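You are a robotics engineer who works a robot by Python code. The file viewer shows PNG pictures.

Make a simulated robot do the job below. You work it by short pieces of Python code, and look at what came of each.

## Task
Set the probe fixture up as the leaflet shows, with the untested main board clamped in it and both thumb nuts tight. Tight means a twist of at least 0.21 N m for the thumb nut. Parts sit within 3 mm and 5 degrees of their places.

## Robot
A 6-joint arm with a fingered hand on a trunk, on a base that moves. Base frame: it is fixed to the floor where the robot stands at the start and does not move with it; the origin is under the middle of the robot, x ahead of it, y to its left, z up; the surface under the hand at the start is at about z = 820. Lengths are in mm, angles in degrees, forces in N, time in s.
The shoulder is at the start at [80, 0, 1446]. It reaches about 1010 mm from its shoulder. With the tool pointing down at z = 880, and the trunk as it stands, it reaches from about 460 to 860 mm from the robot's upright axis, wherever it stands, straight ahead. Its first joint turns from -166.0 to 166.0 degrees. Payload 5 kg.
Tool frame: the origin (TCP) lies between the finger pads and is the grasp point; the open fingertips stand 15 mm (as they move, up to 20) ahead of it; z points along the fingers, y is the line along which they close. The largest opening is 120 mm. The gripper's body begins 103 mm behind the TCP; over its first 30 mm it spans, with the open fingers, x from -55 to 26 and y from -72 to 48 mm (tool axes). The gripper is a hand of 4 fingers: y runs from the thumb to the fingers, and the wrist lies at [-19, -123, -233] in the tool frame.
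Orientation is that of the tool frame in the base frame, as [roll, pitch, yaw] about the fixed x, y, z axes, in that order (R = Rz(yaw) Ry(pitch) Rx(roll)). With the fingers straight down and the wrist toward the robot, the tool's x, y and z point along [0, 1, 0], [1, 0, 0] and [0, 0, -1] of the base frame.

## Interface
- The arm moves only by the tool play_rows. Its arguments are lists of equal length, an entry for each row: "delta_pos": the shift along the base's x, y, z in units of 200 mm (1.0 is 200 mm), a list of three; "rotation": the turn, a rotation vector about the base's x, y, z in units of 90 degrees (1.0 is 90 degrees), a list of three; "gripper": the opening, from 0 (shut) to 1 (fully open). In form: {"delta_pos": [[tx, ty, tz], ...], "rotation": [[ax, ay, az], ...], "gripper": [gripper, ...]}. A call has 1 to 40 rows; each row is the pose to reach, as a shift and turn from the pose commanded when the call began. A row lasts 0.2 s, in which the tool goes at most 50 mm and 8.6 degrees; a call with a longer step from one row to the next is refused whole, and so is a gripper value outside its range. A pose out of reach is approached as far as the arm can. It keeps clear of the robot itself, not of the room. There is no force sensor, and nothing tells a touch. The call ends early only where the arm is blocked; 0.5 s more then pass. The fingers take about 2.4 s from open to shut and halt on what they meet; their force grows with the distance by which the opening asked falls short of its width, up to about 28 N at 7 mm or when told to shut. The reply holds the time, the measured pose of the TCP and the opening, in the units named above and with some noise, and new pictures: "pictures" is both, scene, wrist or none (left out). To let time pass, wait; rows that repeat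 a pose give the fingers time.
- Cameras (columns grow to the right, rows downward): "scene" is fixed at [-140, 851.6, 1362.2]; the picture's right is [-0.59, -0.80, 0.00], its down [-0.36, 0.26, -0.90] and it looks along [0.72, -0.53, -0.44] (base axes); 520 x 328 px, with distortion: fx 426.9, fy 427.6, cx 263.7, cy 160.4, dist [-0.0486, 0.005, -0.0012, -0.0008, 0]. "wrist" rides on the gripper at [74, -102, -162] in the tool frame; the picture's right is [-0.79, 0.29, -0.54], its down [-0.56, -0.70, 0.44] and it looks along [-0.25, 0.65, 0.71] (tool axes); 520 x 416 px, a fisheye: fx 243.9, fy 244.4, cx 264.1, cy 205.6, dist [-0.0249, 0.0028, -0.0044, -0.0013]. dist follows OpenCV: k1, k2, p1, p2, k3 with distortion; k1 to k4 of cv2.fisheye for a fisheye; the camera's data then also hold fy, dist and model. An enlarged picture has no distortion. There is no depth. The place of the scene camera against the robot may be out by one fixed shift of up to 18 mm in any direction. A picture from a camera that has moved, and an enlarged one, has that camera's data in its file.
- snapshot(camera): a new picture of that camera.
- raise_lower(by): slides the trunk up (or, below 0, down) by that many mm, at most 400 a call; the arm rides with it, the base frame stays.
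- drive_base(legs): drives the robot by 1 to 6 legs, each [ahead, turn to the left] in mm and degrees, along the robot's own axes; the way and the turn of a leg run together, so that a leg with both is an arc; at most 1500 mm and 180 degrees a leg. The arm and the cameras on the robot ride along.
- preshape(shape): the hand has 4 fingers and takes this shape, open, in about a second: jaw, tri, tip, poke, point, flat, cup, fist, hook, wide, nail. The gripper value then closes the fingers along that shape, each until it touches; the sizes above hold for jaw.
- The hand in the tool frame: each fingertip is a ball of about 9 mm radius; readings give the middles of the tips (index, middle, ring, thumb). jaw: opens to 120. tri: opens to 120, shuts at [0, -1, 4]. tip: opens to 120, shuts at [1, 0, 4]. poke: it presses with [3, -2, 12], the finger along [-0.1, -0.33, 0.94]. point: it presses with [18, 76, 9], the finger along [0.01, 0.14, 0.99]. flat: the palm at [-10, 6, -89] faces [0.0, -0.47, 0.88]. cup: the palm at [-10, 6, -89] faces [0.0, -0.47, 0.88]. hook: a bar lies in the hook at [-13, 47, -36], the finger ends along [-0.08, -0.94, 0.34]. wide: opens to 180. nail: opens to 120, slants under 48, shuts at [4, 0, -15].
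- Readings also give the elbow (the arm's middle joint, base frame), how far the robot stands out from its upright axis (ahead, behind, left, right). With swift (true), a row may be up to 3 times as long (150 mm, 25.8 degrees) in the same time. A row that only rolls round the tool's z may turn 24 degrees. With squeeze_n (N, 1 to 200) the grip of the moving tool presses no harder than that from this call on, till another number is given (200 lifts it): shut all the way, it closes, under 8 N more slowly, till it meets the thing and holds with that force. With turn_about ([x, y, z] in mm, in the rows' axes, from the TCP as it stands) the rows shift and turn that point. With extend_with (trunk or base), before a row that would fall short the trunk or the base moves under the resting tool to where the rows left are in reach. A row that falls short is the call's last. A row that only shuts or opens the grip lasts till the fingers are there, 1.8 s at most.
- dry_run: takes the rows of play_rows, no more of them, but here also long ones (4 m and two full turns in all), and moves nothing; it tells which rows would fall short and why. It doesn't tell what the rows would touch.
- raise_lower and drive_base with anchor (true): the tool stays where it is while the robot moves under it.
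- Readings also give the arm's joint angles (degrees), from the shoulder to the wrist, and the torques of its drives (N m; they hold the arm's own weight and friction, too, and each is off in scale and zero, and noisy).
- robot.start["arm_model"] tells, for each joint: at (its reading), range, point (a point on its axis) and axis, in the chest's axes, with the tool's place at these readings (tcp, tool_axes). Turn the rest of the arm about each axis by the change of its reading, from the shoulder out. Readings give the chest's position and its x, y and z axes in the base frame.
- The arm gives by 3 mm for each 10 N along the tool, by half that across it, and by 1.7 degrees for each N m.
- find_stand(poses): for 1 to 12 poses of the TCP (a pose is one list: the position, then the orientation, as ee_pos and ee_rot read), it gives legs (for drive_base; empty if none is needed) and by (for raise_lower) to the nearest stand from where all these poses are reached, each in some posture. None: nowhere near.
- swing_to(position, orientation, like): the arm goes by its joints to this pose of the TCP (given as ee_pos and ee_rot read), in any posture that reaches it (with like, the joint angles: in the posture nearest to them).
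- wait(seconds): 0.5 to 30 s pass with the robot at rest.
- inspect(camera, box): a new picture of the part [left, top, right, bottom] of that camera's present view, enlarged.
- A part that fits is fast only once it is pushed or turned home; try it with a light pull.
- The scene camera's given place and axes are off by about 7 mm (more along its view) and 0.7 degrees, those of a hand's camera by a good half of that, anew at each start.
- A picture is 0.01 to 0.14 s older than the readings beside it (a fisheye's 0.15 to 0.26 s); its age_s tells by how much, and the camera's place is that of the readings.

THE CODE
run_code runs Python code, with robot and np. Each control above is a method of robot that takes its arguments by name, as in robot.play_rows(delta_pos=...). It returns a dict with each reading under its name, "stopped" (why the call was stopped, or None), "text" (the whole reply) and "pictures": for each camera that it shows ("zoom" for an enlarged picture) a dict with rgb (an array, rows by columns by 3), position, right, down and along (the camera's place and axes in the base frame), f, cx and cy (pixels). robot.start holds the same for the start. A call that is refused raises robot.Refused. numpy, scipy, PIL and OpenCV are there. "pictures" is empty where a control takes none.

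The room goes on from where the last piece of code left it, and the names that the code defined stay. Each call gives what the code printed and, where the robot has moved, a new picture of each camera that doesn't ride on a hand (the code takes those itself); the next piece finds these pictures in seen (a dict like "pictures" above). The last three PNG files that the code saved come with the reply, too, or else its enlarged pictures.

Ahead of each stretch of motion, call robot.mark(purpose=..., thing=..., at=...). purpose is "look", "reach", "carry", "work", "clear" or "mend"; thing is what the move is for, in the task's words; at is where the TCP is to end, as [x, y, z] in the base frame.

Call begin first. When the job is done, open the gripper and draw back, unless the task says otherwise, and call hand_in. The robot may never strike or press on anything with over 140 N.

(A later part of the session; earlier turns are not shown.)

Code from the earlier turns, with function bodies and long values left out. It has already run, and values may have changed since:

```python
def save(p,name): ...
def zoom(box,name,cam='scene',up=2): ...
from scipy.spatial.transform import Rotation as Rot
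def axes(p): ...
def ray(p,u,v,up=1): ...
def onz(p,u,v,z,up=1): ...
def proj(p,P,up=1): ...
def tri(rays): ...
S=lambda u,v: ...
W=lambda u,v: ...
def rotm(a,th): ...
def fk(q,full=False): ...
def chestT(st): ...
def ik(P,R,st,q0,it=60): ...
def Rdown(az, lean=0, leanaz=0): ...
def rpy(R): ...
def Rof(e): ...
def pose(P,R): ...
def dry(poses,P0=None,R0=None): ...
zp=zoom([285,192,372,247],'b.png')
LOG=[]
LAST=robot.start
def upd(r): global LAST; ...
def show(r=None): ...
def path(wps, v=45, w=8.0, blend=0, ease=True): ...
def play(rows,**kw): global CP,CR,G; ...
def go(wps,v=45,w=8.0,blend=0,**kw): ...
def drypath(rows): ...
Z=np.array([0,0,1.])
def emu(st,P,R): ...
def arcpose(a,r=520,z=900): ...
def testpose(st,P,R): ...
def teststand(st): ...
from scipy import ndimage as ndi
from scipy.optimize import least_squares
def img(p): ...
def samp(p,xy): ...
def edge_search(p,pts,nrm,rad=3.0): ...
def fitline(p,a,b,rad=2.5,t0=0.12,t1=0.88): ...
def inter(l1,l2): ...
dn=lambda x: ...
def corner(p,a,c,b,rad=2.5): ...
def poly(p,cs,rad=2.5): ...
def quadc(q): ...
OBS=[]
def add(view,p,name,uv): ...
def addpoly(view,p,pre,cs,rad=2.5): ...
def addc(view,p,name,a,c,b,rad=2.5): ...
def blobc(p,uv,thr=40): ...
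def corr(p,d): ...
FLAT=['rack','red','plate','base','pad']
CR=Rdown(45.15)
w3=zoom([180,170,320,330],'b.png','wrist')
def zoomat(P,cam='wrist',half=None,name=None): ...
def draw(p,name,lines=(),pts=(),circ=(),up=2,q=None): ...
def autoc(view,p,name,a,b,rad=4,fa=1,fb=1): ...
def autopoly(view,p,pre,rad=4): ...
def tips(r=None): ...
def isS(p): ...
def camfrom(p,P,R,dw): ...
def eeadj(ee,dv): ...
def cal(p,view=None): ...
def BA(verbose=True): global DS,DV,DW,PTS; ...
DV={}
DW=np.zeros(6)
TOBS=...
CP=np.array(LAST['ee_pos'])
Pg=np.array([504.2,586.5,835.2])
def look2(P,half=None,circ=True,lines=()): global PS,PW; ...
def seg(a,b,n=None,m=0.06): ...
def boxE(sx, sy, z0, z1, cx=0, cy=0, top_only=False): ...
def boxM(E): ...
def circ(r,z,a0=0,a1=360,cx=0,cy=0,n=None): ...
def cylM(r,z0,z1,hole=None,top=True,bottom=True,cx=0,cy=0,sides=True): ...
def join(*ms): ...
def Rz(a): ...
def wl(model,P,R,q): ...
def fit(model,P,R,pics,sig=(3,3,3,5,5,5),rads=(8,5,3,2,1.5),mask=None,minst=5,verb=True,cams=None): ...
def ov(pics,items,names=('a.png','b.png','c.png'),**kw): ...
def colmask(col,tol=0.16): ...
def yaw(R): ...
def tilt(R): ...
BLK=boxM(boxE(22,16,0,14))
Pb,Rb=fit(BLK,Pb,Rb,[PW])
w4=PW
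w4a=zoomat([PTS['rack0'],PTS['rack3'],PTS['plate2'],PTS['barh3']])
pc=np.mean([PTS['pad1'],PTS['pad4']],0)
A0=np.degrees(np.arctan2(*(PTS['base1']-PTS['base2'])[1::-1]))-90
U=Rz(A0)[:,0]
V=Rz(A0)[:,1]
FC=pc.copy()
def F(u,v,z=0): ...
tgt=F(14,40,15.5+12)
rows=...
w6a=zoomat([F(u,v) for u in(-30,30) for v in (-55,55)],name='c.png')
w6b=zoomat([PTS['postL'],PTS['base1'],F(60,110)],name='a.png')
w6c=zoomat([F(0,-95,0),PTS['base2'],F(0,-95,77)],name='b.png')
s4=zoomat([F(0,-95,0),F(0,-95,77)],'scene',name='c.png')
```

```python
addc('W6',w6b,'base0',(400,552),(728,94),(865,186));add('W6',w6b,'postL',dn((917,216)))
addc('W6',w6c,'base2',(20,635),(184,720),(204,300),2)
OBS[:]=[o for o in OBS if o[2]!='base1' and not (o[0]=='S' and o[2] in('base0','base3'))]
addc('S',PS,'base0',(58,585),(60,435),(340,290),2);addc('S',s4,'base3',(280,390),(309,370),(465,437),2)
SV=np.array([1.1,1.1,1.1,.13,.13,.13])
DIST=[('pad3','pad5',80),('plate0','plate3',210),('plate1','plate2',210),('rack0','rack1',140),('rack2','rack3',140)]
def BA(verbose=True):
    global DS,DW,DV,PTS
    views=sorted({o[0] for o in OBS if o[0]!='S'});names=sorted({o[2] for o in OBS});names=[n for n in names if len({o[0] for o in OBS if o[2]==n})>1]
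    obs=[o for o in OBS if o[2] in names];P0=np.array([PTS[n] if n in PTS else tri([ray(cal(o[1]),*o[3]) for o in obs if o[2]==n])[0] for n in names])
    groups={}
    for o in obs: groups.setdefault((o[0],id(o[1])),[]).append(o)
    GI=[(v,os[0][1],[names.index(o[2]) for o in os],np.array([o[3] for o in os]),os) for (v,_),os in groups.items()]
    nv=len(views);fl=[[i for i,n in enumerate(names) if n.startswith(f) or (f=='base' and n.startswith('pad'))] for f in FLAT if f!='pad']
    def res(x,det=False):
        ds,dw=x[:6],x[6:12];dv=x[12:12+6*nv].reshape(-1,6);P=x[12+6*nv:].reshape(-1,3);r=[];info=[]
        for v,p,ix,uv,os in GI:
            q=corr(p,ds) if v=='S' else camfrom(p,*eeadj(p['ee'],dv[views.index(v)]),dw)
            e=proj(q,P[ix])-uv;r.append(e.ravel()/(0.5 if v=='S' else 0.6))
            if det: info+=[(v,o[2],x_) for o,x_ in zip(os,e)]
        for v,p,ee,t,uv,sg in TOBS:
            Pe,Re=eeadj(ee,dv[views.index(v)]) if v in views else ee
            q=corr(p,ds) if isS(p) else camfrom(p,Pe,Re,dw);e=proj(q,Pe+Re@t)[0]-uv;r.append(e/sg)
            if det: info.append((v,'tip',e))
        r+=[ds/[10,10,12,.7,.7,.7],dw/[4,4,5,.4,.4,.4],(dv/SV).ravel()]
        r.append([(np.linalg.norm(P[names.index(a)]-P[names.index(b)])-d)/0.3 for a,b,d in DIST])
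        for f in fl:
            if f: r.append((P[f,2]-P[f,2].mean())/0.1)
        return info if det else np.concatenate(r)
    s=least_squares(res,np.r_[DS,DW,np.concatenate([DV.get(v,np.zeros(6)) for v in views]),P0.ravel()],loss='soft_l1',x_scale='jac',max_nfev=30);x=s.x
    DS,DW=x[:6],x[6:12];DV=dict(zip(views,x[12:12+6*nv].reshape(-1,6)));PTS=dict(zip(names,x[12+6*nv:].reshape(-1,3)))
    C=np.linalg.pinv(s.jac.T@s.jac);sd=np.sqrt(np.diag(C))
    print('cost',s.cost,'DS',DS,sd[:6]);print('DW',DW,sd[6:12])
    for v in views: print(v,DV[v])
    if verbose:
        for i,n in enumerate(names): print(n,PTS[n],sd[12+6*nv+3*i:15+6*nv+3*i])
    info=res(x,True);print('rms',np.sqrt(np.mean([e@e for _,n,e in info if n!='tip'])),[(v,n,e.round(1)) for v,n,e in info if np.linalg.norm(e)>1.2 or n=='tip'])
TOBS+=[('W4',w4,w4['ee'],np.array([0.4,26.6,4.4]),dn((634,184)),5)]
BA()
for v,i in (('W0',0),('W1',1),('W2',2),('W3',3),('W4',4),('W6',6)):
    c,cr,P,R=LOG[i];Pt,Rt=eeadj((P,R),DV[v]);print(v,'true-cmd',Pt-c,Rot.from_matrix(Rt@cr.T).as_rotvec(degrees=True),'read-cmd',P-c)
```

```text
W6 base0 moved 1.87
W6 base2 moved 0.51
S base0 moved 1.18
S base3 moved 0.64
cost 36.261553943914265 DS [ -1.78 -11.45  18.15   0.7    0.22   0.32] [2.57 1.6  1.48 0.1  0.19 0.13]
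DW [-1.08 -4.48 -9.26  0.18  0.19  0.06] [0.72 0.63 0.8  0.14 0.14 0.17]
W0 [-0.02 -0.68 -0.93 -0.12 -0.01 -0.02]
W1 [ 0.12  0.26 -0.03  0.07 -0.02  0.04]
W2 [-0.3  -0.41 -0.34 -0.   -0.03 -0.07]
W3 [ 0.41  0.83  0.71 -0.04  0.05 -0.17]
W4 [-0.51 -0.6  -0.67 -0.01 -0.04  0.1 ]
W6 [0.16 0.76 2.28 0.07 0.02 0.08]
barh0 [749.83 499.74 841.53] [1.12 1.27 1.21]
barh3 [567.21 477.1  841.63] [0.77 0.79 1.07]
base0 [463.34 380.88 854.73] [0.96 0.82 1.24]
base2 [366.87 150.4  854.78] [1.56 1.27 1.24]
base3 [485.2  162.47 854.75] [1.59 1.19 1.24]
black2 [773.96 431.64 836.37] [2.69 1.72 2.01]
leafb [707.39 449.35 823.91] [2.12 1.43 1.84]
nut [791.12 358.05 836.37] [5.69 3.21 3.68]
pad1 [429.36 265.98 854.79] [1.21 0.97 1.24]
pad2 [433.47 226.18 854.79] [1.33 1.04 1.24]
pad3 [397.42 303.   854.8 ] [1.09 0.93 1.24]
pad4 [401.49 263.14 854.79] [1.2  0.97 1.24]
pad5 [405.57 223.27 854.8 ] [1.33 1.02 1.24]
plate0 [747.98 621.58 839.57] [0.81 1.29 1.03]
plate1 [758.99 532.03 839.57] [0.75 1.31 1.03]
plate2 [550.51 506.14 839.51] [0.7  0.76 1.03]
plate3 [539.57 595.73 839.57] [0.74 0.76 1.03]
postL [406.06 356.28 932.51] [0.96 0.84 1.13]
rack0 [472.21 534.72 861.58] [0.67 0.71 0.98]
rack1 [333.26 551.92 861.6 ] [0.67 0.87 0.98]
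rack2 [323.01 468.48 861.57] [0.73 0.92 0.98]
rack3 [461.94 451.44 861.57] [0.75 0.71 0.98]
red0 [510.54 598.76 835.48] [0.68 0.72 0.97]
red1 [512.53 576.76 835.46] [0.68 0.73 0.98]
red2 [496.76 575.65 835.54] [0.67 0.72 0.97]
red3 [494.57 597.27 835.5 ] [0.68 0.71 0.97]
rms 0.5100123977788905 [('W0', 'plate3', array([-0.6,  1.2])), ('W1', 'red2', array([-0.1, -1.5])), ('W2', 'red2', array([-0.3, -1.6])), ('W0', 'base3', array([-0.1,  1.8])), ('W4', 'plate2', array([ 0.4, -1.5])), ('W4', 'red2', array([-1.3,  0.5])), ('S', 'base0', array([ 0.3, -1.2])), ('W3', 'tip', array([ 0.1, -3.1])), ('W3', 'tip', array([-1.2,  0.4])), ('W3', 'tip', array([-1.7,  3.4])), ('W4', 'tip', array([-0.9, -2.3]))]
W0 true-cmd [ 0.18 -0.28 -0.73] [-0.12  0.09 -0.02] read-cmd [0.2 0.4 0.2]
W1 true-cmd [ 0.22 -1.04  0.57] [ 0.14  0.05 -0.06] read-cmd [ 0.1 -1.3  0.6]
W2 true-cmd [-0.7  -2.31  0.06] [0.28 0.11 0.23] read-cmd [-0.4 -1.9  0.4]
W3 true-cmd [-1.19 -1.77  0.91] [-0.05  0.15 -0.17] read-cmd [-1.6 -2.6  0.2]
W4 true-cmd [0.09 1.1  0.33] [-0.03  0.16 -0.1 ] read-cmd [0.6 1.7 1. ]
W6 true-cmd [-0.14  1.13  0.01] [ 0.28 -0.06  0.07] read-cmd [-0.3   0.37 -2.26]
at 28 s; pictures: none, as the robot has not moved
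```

```python
CP=CP+[0,1.05,0.2]
A0=np.degrees(np.arctan2(*(PTS['postL']-(PTS['pad2']+PTS['pad5'])/2)[1::-1]))-90;RF=Rz(A0);U=RF[:,0];V=RF[:,1]
FC=np.mean([PTS['pad1'],PTS['pad4']],0);print(A0,FC,[(k,(RF.T@(PTS[k]-FC)).round(2)) for k in PTS if k[:3] in('pad','pos','bas')])
for p in (w6a,w6b,w6c,PW): p['dv']=DV['W6']
def pocketE(u,v,gi=8.5,ge=11.5,t=2,h=3,Ls=13.2,Le=9.6,pl=14,pw=8):
    E=boxE(pl,pw,0,0.05,u,v,top_only=True)
    for s in(-1,1):
        for e in boxE(Ls,t,0,h,u,v+s*(gi+t/2))+boxE(t,Le,0,h,u+s*(ge+t/2),v): E.append(e)
    return E
def silM(E): # silhouette edges only
    def m(cam):
        out=[]
        for P,Ns in E:
            f=[np.dot(cam-P[len(P)//2],n)>0 for n in Ns]
            if f[0]!=f[1] or (P[0,2]==0.05 and P[-1,2]==0.05): out.append(P)
        return out
    return m
def fitpar(mk,par,P,R,pics,sig,rads=(4,3,2,1.5),minst=6):
    par=np.array(par,float);p0=par.copy();sig=np.array(sig,float);qs=[cal(p) for p in pics]
    for rad in rads:
        D=[]
        for p,q in zip(pics,qs):
            Ls=wl(mk(par),P,R,q);uv=[proj(q,L) for L in Ls];t=np.vstack([np.gradient(u,axis=0) for u in uv]);uv=np.vstack(uv);t/=np.linalg.norm(t,axis=1)[:,None]+1e-9;n=np.c_[-t[:,1],t[:,0]]
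            e,st=edge_search(p,uv,n,rad);H,Wd=p['rgb'].shape[:2];ok=(st>minst)&(uv[:,0]>3)&(uv[:,1]>3)&(uv[:,0]<Wd-4)&(uv[:,1]<H-4);D.append((q,e,n,ok))
        res=lambda x:np.concatenate([np.sum((proj(q,np.vstack(wl(mk(x),P,R,q)))-e)*n,1)[ok] for q,e,n,ok in D])
        r0=res(par);J=np.array([(res(par+1e-4*np.eye(len(par))[i])-r0)/1e-4 for i in range(len(par))]).T;w=1/(1+(r0/max(.7,rad/2.5))**2)**2
        par=par-np.linalg.solve(J.T@(J*w[:,None])+np.diag(1/sig**2),J.T@(w*r0)+(par-p0)/sig**2)
    print(par,'inl',np.mean(np.abs(r0)<0.8));return par
mk=lambda x:silM([e for v in(40,0,-40) for e in pocketE(-14,v,*x)])
gp=fitpar(mk,[8.5,11.5,2,3,13.3,9.7,14.1,8.1],FC,RF,[w6a,zp],[2]*8,rads=(6,4,3,2,2))
ov([w6a,zp],[(mk(gp),FC,RF)])
```

```text
5.843106370599074 [415.42 264.56 854.79] [('base0', array([ 59.51, 110.84,  -0.06])), ('base2', array([ -59.92, -108.62,   -0.01])), ('base3', array([  59.02, -108.66,   -0.04])), ('pad1', array([14.01, -0.01, -0.  ])), ('pad2', array([ 14.04, -40.02,  -0.01])), ('pad3', array([-14.  ,  40.07,   0.  ])), ('pad4', array([-14.01,   0.01,   0.  ])), ('pad5', array([-14.  , -40.07,   0.  ])), ('postL', array([ 0.02, 92.2 , 77.72]))]
[ 8.49 11.53  1.69  3.34 13.11  9.51 14.15  8.15] inl 0.9193548387096774
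at 28 s; pictures: a.png, b.png
```

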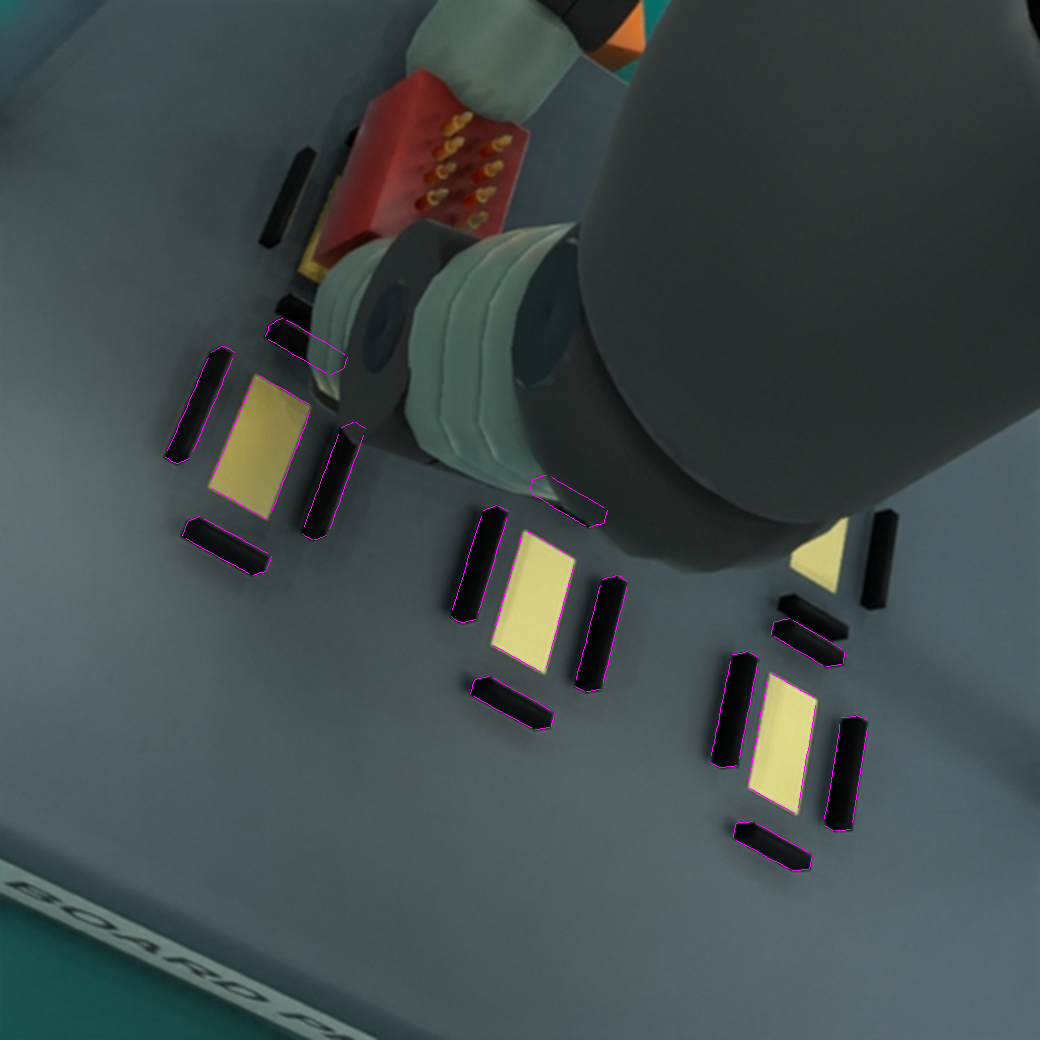

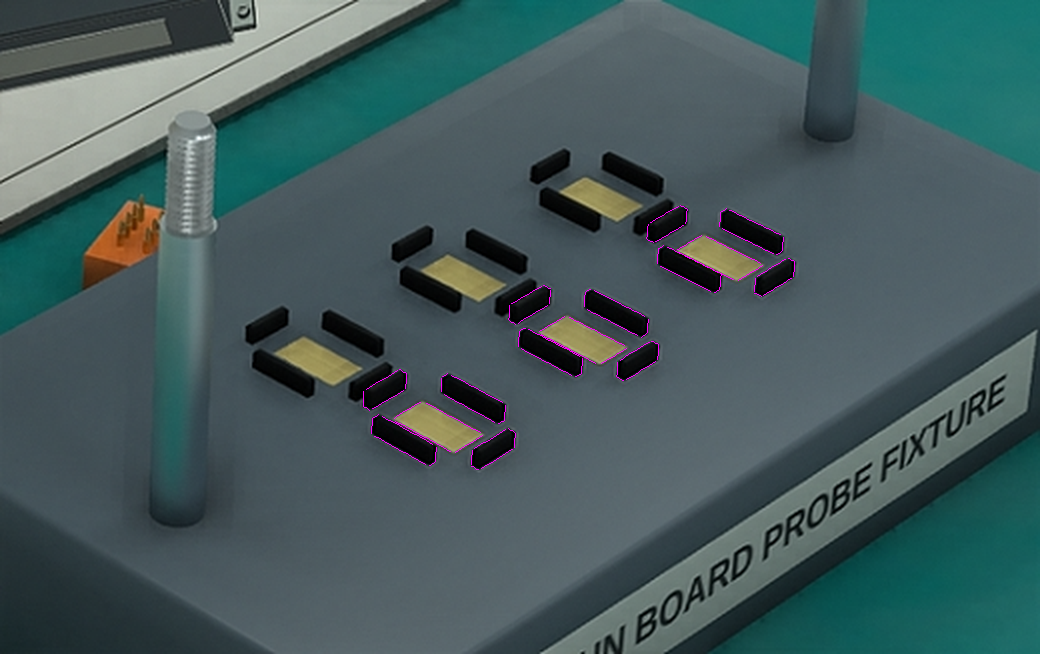

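```python
def inF(P,R=None):
    s='uvz '+str((RF.T@(P-FC)).round(2))
    if R is not None: s+=' rot '+str(Rot.from_matrix(RF.T@R).as_rotvec(degrees=True).round(2))
    return s
def notfinger(p,e,n):
    # drop edge points with the pale green finger or its dark joints on one side
    ok=np.ones(len(e),bool)
    return ok
Ph,Rh=fit(BLK,F(13.3,40,12.5),RF,[PW],rads=(14,8,5,3),mask=colmask((110,40,40),0.25))
Ph,Rh=fit(BLK,Ph,Rh,[PW,PS],mask=colmask((110,40,40),0.25));print(inF(Ph,Rh))
print('in hand',CR.T@(Ph-CP))
ov([PS,PW],[(BLK,Ph,Rh),(silM(pocketE(14,40,*gp)),FC,RF)])
```

```text
fit d [-0.33  0.59  0.33  1.79  1.2   2.25] sd [1.03 0.49 1.25 0.73 1.12 0.36] n [73] inl 0.88
fit d [ 1.2  -0.55 -1.27 -0.47 -1.03  0.26] sd [0.3  0.19 0.29 0.7  0.81 0.33] n [74, 100] inl 0.92
uvz [14.17 39.95 11.56] rot [1.31 0.05 2.52]
in hand [ 0.62  0.52 16.21]
at 28 s; pictures: a.png, b.png
```

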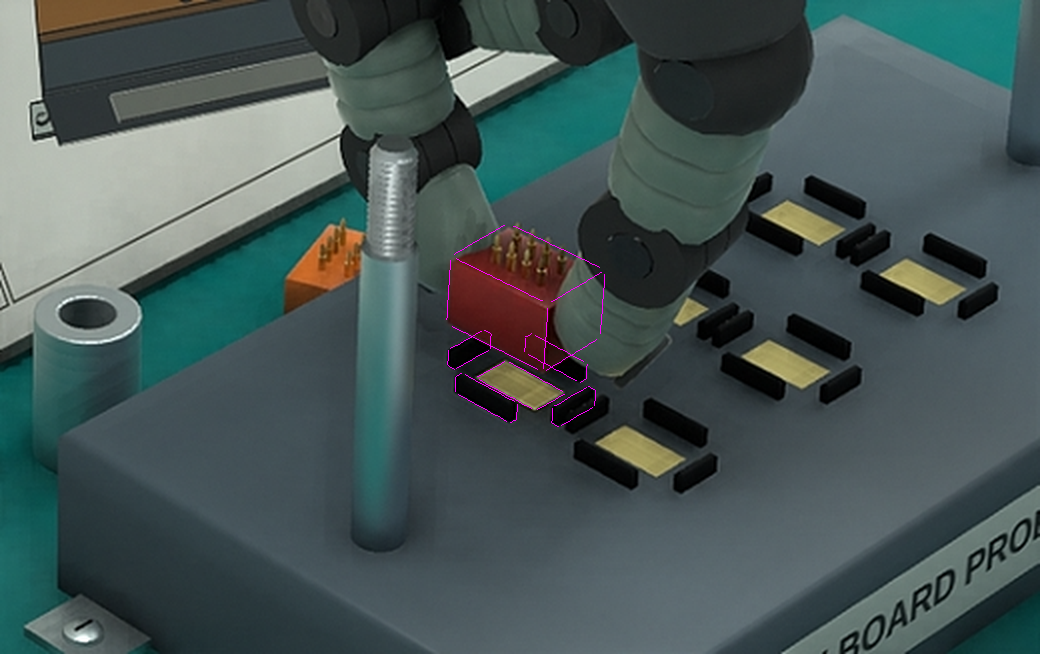

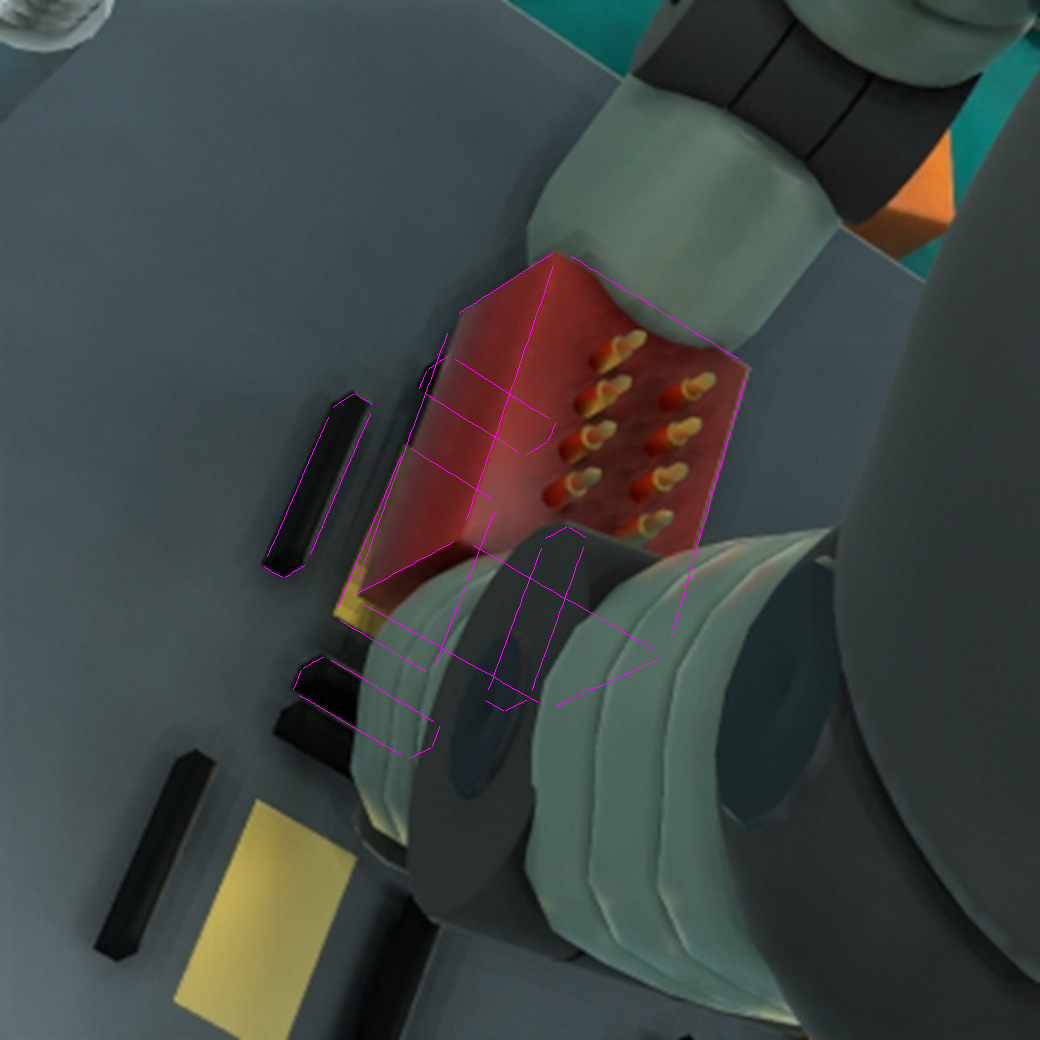

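```python
def upd(r):
    global LAST
    LAST=r;LOG.append((CP.copy(),CR.copy(),np.array(r['ee_pos']),Rof(r['ee_rot'])))
def cal(p,view=None):
    if isS(p): return corr(p,DS)
    if 'ee' not in p: p['ee']=(CP.copy(),CR.copy())
    P,R=p['ee'];dv=p.get('dv')
    if view in DV: dv=DV[view]
    if dv is not None: P,R=eeadj((P,R),dv)
    return camfrom(p,P,R,DW)
def tips(r=None):
    r=r or LAST;return [CP+CR@np.array(t) for t in r['fingertips']]
_zoomat=zoomat
def zoomat(P,cam='wrist',half=None,name=None):
    p=_zoomat(P,cam,half,name);cal(p);return p
def toolfor(Ph,Rh,Pt,Rt,k=1.0):
    rv=Rot.from_matrix(Rt@Rh.T).as_rotvec();rv[:2]*=k;D=Rot.from_rotvec(rv).as_matrix();return Pt+D@(CP-Ph),D@CR
Pt,Rt=toolfor(Ph,Rh,F(14,40,0),RF,0.5)
robot.mark(purpose='carry',thing='red probe block',at=list(Pt))
r=play([(Pt+7*Z,Rt,0),(Pt+4*Z,Rt,0),(Pt+2*Z,Rt,0),(Pt,Rt,0),(Pt-1*Z,Rt,0)])
look2([F(14,40,8)],circ=False)
Ph,Rh=fit(BLK,F(14,40,0),RF,[PW,PS],mask=colmask((110,40,40),0.25));print(inF(Ph,Rh))
ov([PS,PW],[(BLK,F(14,40,0),RF)])
```

```text
t 28.9 stop None pos [427.4, 304.2, 871.8] err [ 2.62 -1.12  1.79] rerr [ 0.26 -0.15  0.21] w 16.3
  q [80.7, -24.7, 0.0, 128.7, 7.9, -67.6, -13.3] tq [-1.64, 2.79, 0.71, 9.36, 0.48, 1.05, 0.09] chest [76.0, 235.2, 1445.8] tips [[1.7, 16.2, 5.6], [-10.6, -1.9, -69.0], [-33.1, -5.0, -78.1], [0.8, -19.3, 3.2]]
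fit d [-2.78  2.01  3.03  3.34  1.73 -2.2 ] sd [0.38 0.23 0.43 0.67 0.78 0.3 ] n [70, 53] inl 0.89
uvz [11.44 42.28  3.03] rot [ 3.5   1.38 -2.2 ]
at 29 s; pictures: scene, a.png, b.png
```

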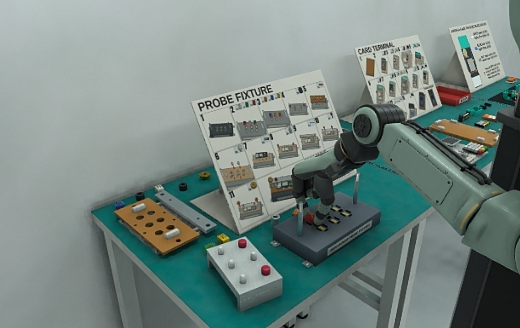

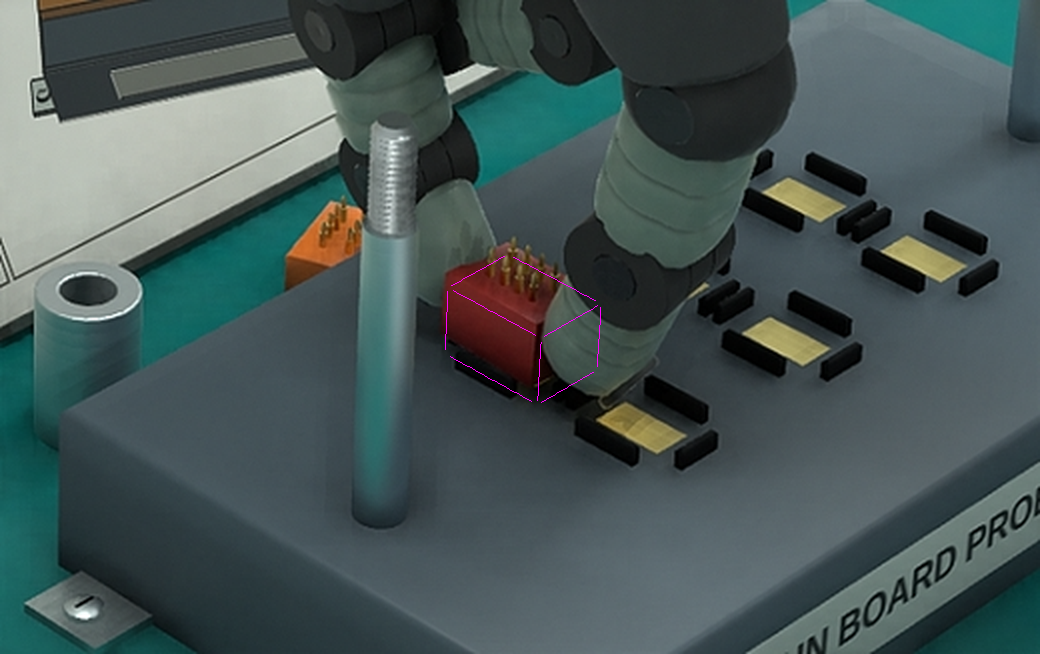

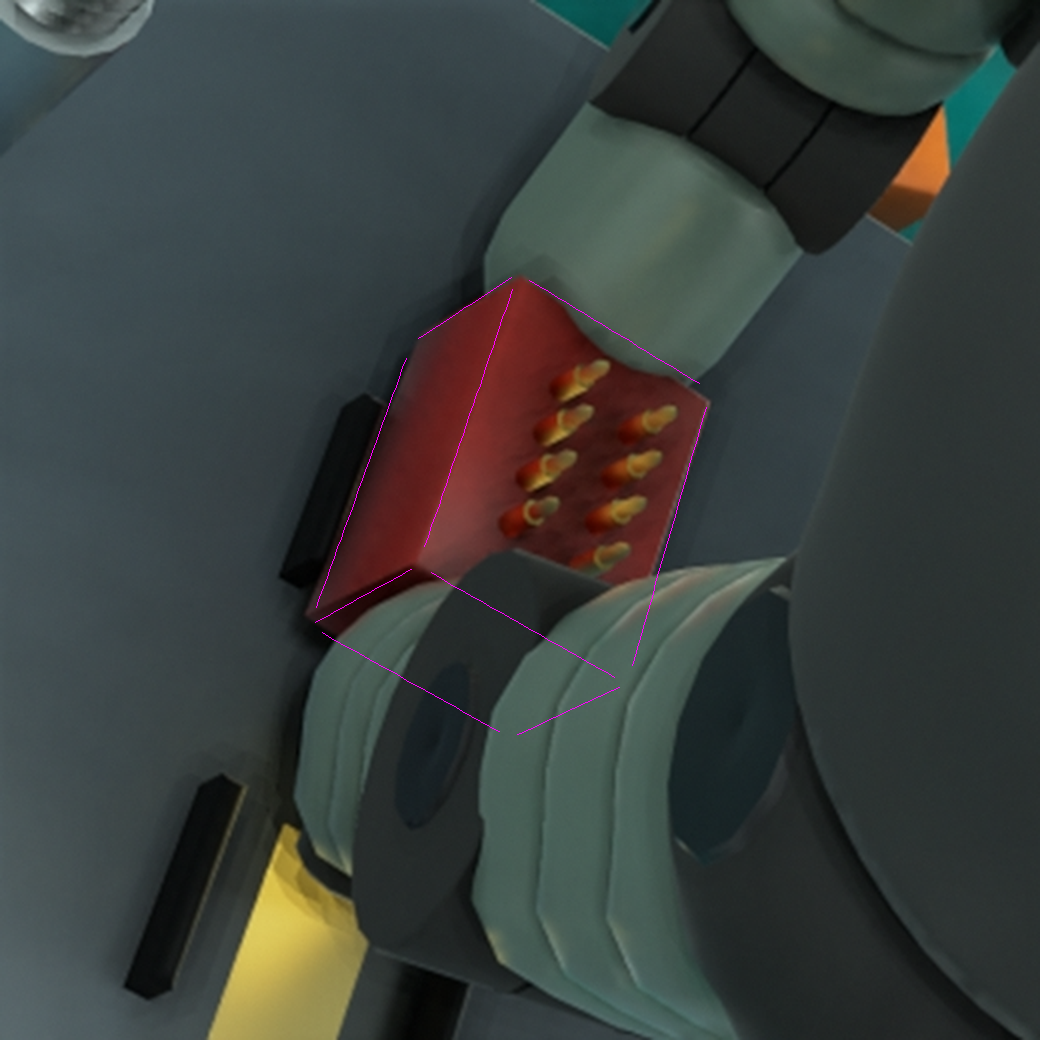

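```python
POCK=[(14,40),(14,0),(14,-40),(-14,40),(-14,0),(-14,-40)]
def fixM(skip=()): return silM([e for i,(u,v) in enumerate(POCK) if i not in skip for e in pocketE(u,v,*gp)])
def locate(pics,model,P,R,sig=(1.5,1.5,2,.3,.3,.3),rads=(6,4,3,2,1.5),mask=None,minst=8):
    # the known model's apparent shift gives the tool's true pose
    for p in pics: cal(p);p.pop('dv',None)
    Pe,Re=pics[0]['ee']
    # express the model about the TCP so that the priors act there
    m=lambda cam:[L-R.T@(Pe-P) for L in model(cam+R.T@(Pe-P))]
    P2,R2=fit(m,Pe,R,pics,sig=sig,rads=rads,mask=mask,minst=minst,verb=False);D=R2@R.T
    Pt=Pe+D.T@(Pe-P2);dv=np.r_[Pt-Pe,Rot.from_matrix(D.T).as_rotvec(degrees=True)]
    for p in pics: p['dv']=dv
    print('tool true-cmd',dv);return dv
wl7=zoomat([F(u,v) for u in(-30,30) for v in (-55,55)])
dv=locate([wl7,PW],fixM(),FC,RF)
Ph,Rh=fit(BLK,F(14,40,2),RF,[PW,PS],mask=colmask((110,40,40),0.25));print(inF(Ph,Rh))
Ph,Rh=fit(BLK,Ph,Rh,[PW,PS],mask=colmask((110,40,40),0.25));print(inF(Ph,Rh))
ov([PS,PW,wl7],[(BLK,Ph,Rh),(fixM(),FC,RF)])
```

```text
tool true-cmd [-0.33 -0.25 -0.22  0.04 -0.03  0.05]
fit d [-2.15  1.14  1.57  1.01 -2.04 -2.1 ] sd [0.33 0.17 0.39 0.57 0.91 0.32] n [63, 72] inl 0.87
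uvz [11.98 41.36  3.57] rot [ 0.8  -2.13 -2.1 ]
fit d [-0.15  0.07  0.26 -0.06 -0.08 -0.06] sd [0.33 0.17 0.38 0.58 0.93 0.32] n [63, 72] inl 0.89
uvz [11.84 41.44  3.83] rot [ 0.73 -2.21 -2.16]
at 29 s; pictures: a.png, b.png, c.png
```

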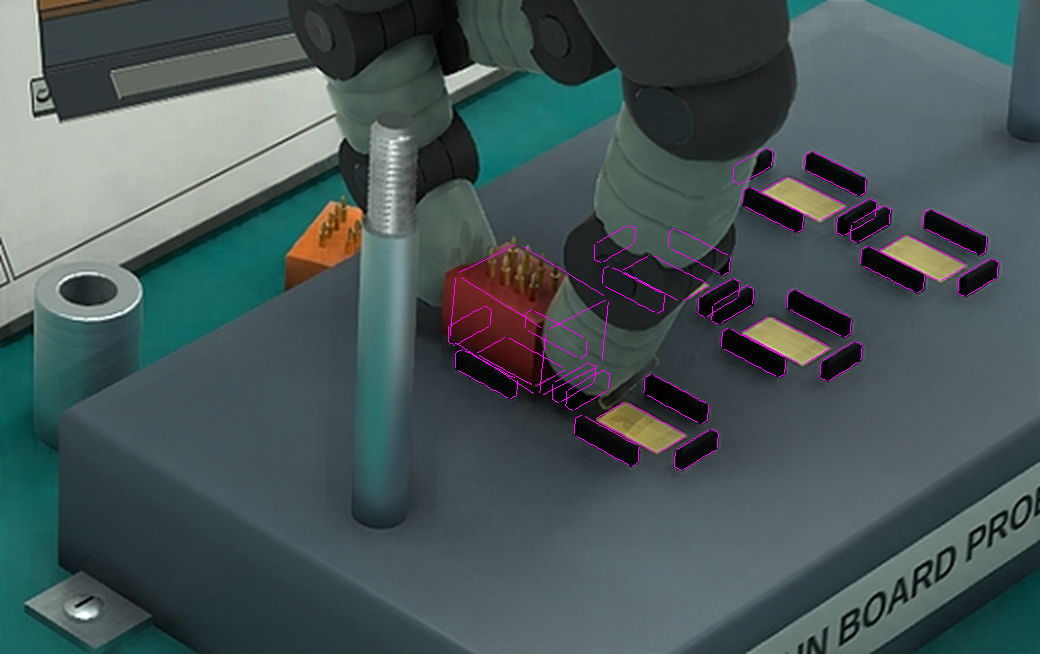

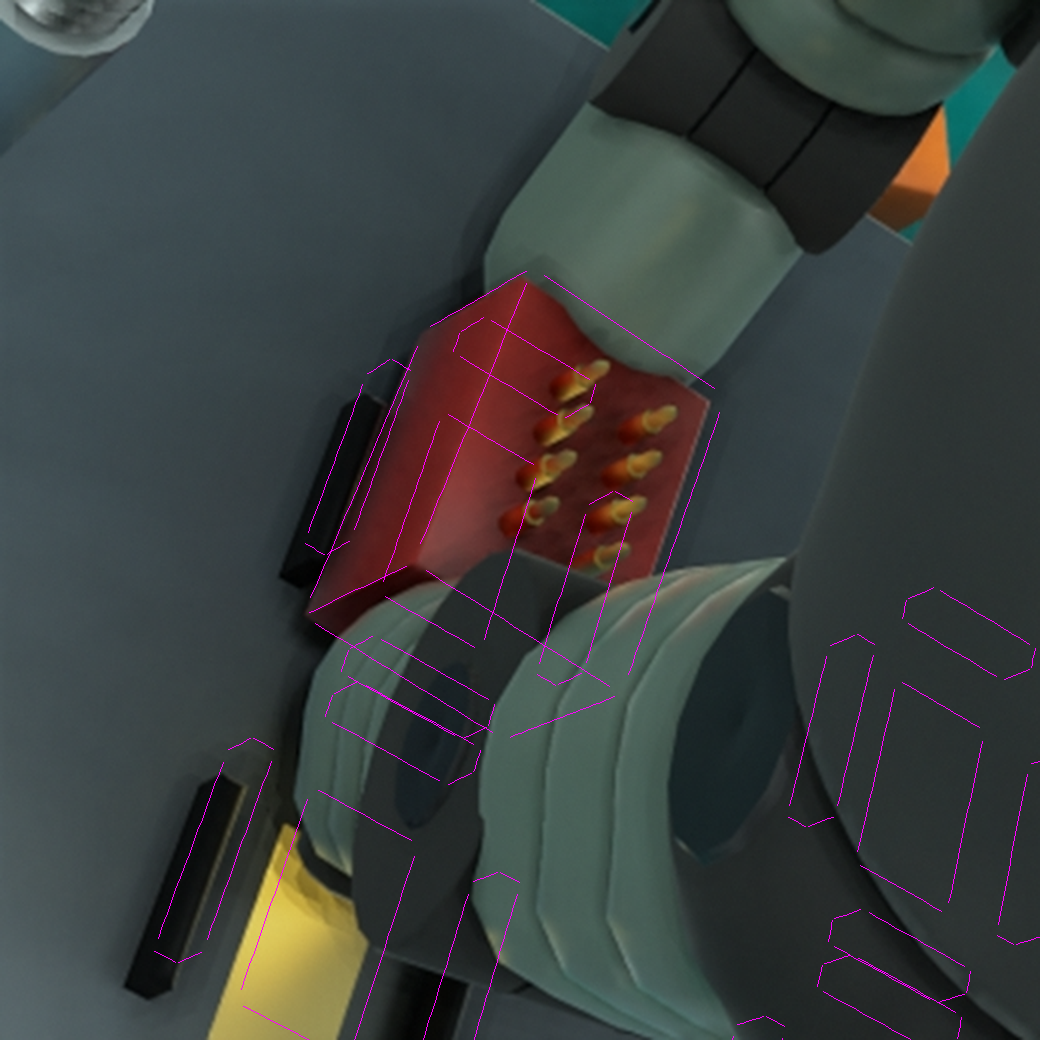

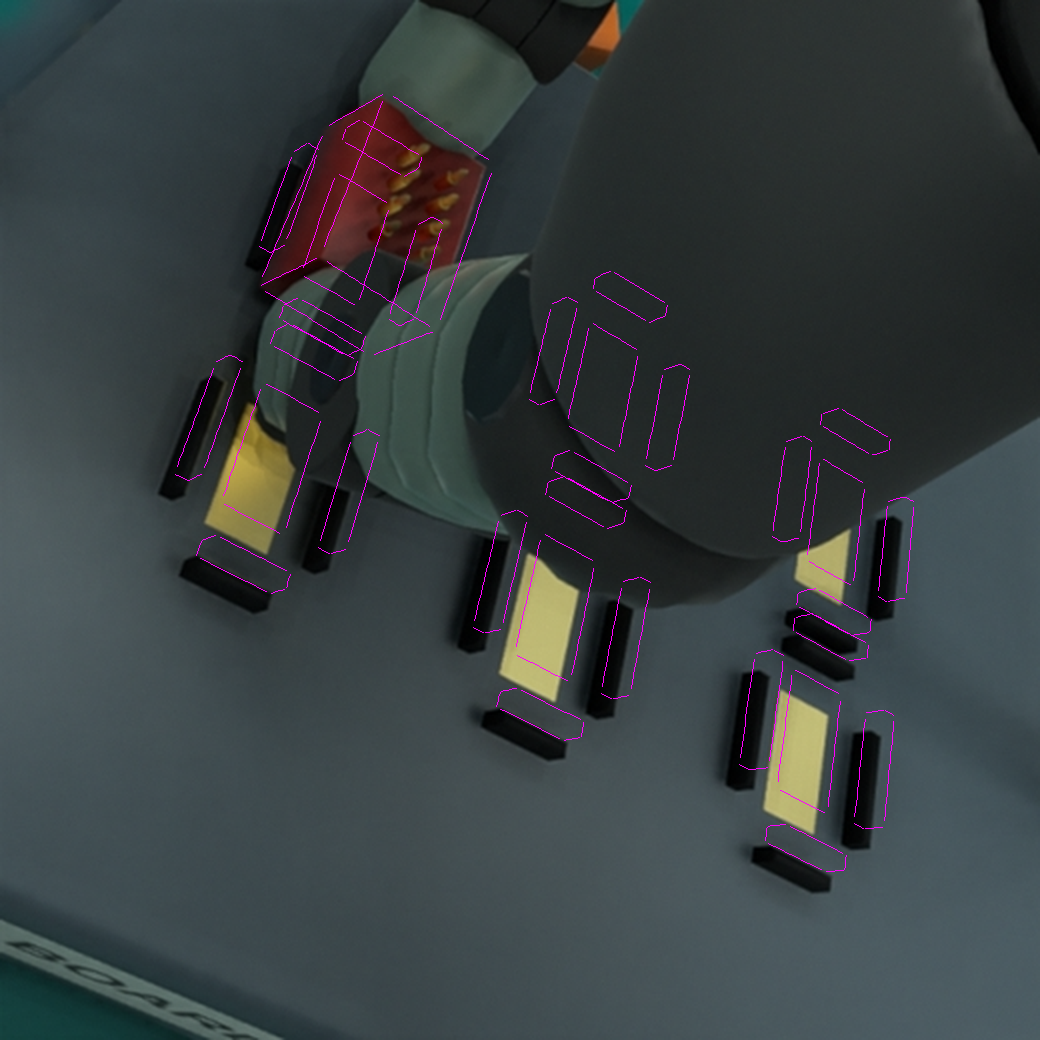

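```python
def grad(p):
    if '_g' not in p:
        I=ndi.gaussian_filter(np.asarray(p['rgb'],float),(1.0,1.0,0));p['_g']=(np.gradient(I,axis=1),np.gradient(I,axis=0))
    return p['_g']
def score(p,uv,n,cap=8):
    gx,gy=grad(p);H,Wd=gx.shape[:2];x=np.rint(uv[...,0]).astype(int);y=np.rint(uv[...,1]).astype(int);ok=(x>=0)&(y>=0)&(x<Wd)&(y<H);x=np.clip(x,0,Wd-1);y=np.clip(y,0,H-1)
    a=gx[y,x];b=gy[y,x];gn=np.linalg.norm(a*n[...,0:1]+b*n[...,1:2],axis=-1);gt=np.linalg.norm(-a*n[...,1:2]+b*n[...,0:1],axis=-1)
    return (np.clip(gn-2*gt,0,cap)*ok).sum(-1)
def coarse(model,P,R,p,rng=30,cap=8,plane=None):
    q=cal(p);uvs=[proj(q,L) for L in wl(model,P,R,q)];t=np.vstack([np.gradient(u,axis=0) for u in uvs]);uv=np.vstack(uvs);t/=np.linalg.norm(t,axis=1)[:,None]+1e-9;n=np.c_[-t[:,1],t[:,0]]
    if len(uv)>500: i=np.linspace(0,len(uv)-1,500).astype(int);uv=uv[i];n=n[i]
    g=np.arange(-rng,rng+1,1.0);Sx=np.array([score(p,uv[None]+np.c_[g,np.full(len(g),dy)][:,None,:],n[None],cap) for dy in g]);iy,ix=np.unravel_index(Sx.argmax(),Sx.shape)
    c=np.vstack(wl(model,P,R,q)).mean(0);o,d=ray(q,*(proj(q,c)[0]+[g[ix],g[iy]]))
    c2=o+d*((c[2]-o[2])/d[2] if plane else np.dot(c-o,d));return P+c2-c
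def locate(pics,model,P,R,sig=(2,2,2.5,.4,.4,.4),rads=(5,4,3,2,1.5,1.5),mask=None,minst=8,rng=20):
    for p in pics: cal(p);p.pop('dv',None)
    Pe,Re=pics[0]['ee'];sh=coarse(model,P,R,pics[0],rng)-P if rng else np.zeros(3)
    m=lambda cam:[L-R.T@(Pe-P) for L in model(cam+R.T@(Pe-P))]
    P2,R2=fit(m,Pe+sh,R,pics,sig=sig,rads=rads,mask=mask,minst=minst,verb=False);D=R2@R.T
    Pt=Pe+D.T@(Pe-P2);dv=np.r_[Pt-Pe,Rot.from_matrix(D.T).as_rotvec(degrees=True)]
    for p in pics: p['dv']=dv
    print('tool true-cmd',dv);return dv
dv=locate([wl7,PW],fixM(),FC,RF)
RED=colmask((110,40,40),0.25)
Ph,Rh=fit(BLK,coarse(BLK,F(14,40,3),RF,PW),RF,[PW,PS],mask=RED);print(inF(Ph,Rh))
Ph,Rh=fit(BLK,Ph,Rh,[PW,PS],mask=RED);print(inF(Ph,Rh))
ov([PS,PW,wl7],[(BLK,Ph,Rh),(fixM(),FC,RF)])
```

```text
tool true-cmd [ 1.67 -0.27  1.89  0.25 -0.02  0.27]
fit d [ 0.26  0.12 -0.56  2.6   0.02 -1.41] sd [0.34 0.2  0.35 0.62 0.77 0.3 ] n [77, 110] inl 0.89
uvz [14.97 40.61  2.62] rot [ 2.59 -0.24 -1.41]
fit d [ 0.    0.01 -0.02  0.07  0.01 -0.  ] sd [0.34 0.2  0.36 0.62 0.78 0.29] n [76, 109] inl 0.9
uvz [14.97 40.62  2.6 ] rot [ 2.66 -0.24 -1.41]
at 29 s; pictures: a.png, b.png, c.png
```

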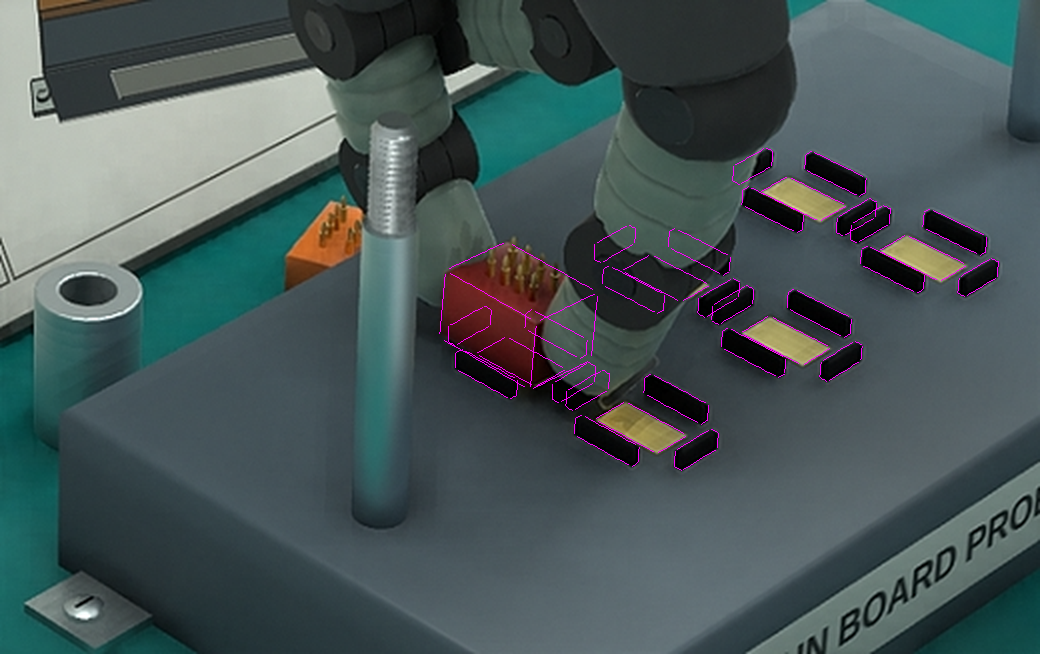

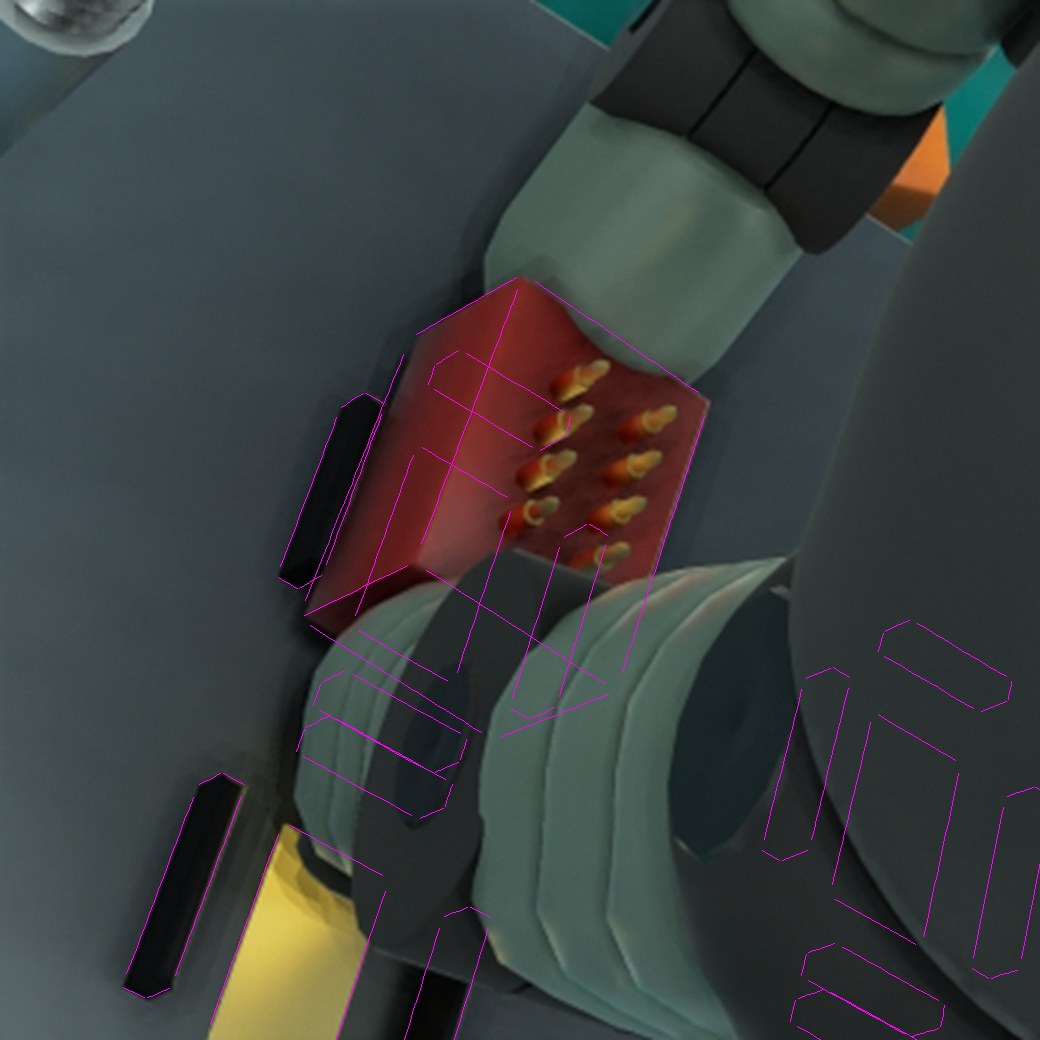

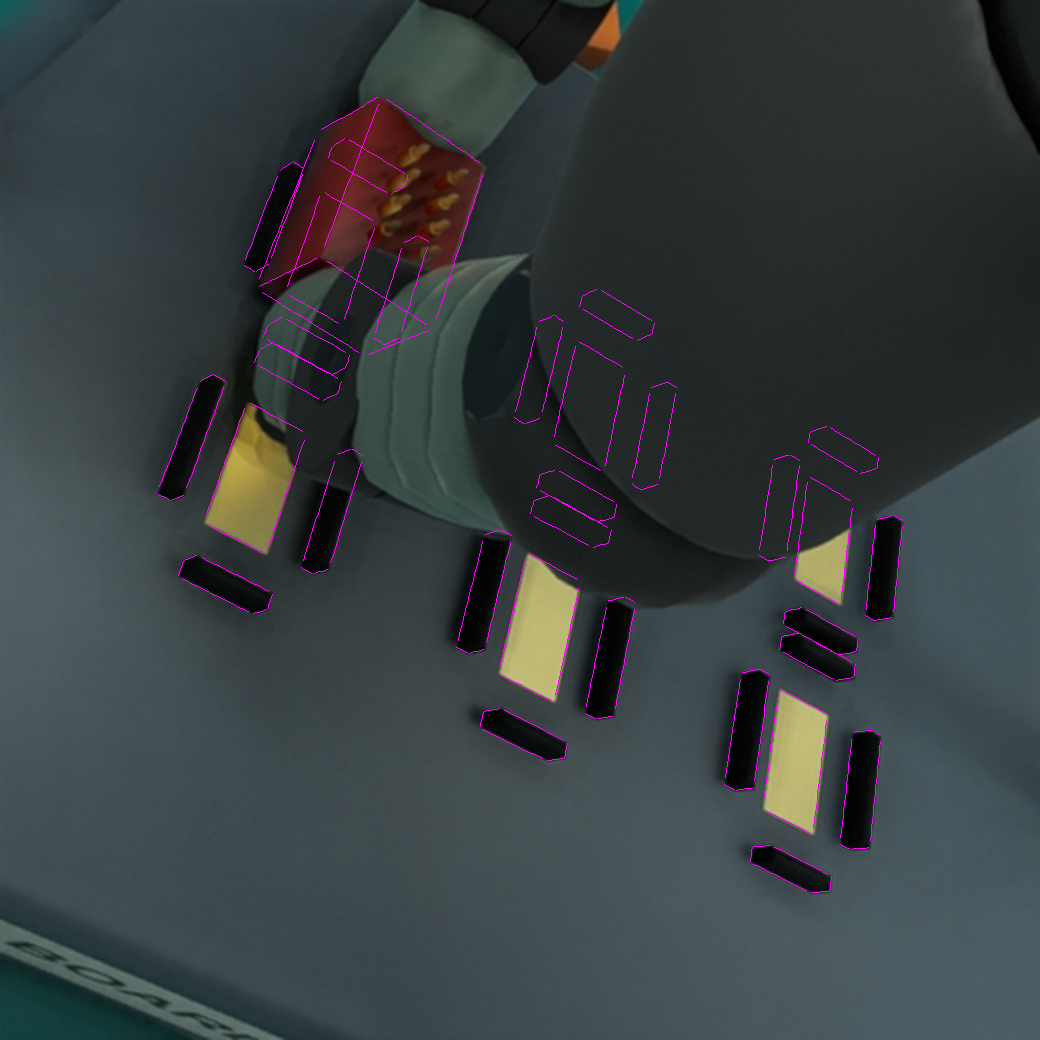

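```python
robot.mark(purpose='mend',thing='red probe block',at=list(CP-1.1*U-0.7*V))
R1=Rz(1.0)@CR;P1=CP-1.1*U-0.7*V
r=play([(P1+0.7*Z,R1,0),(P1,R1,0)])
def check(P,R,mask,model=None,skip=(),rng=20):
    global PS,PW,PL,Ph,Rh
    model=model or BLK
    PS=zoomat([P+8*Z],'scene');PW=zoomat([P+8*Z]);PL=zoomat([F(u,v) for u in(-30,30) for v in (-55,55)])
    dv=locate([PL,PW],fixM(skip),FC,RF,rng=rng)
    Ph,Rh=fit(model,coarse(model,P,R,PW),R,[PW,PS],mask=mask,verb=False);Ph,Rh=fit(model,Ph,Rh,[PW,PS],mask=mask);print(inF(Ph,Rh))
    ov([PS,PW],[(model,Ph,Rh)]);return dv
dv=check(F(14,40,1),RF,RED)
```

```text
t 29.5 stop None pos [426.6, 305.1, 869.5] err [ 2.85  0.59 -0.51] rerr [ 0.37 -0.13 -0.39] w 16.6
  q [81.4, -24.9, 0.0, 128.5, 8.6, -67.4, -14.5] tq [-2.09, 4.02, 0.77, 11.27, 0.28, 1.06, 0.1] chest [77.4, 236.0, 1446.8] tips [[1.7, 16.2, 5.6], [-10.6, -1.9, -69.0], [-33.1, -5.0, -78.1], [0.8, -19.3, 3.2]]
tool true-cmd [ 1.93 -0.26  1.42  0.36 -0.11 -0.32]
fit d [ 0.13 -0.07 -0.16 -0.03 -0.1   0.02] sd [0.41 0.25 0.46 0.74 0.82 0.33] n [80, 79] inl 0.91
uvz [14.97 39.37  0.88] rot [ 1.58 -0.63 -0.88]
at 30 s; pictures: scene, a.png, b.png
```

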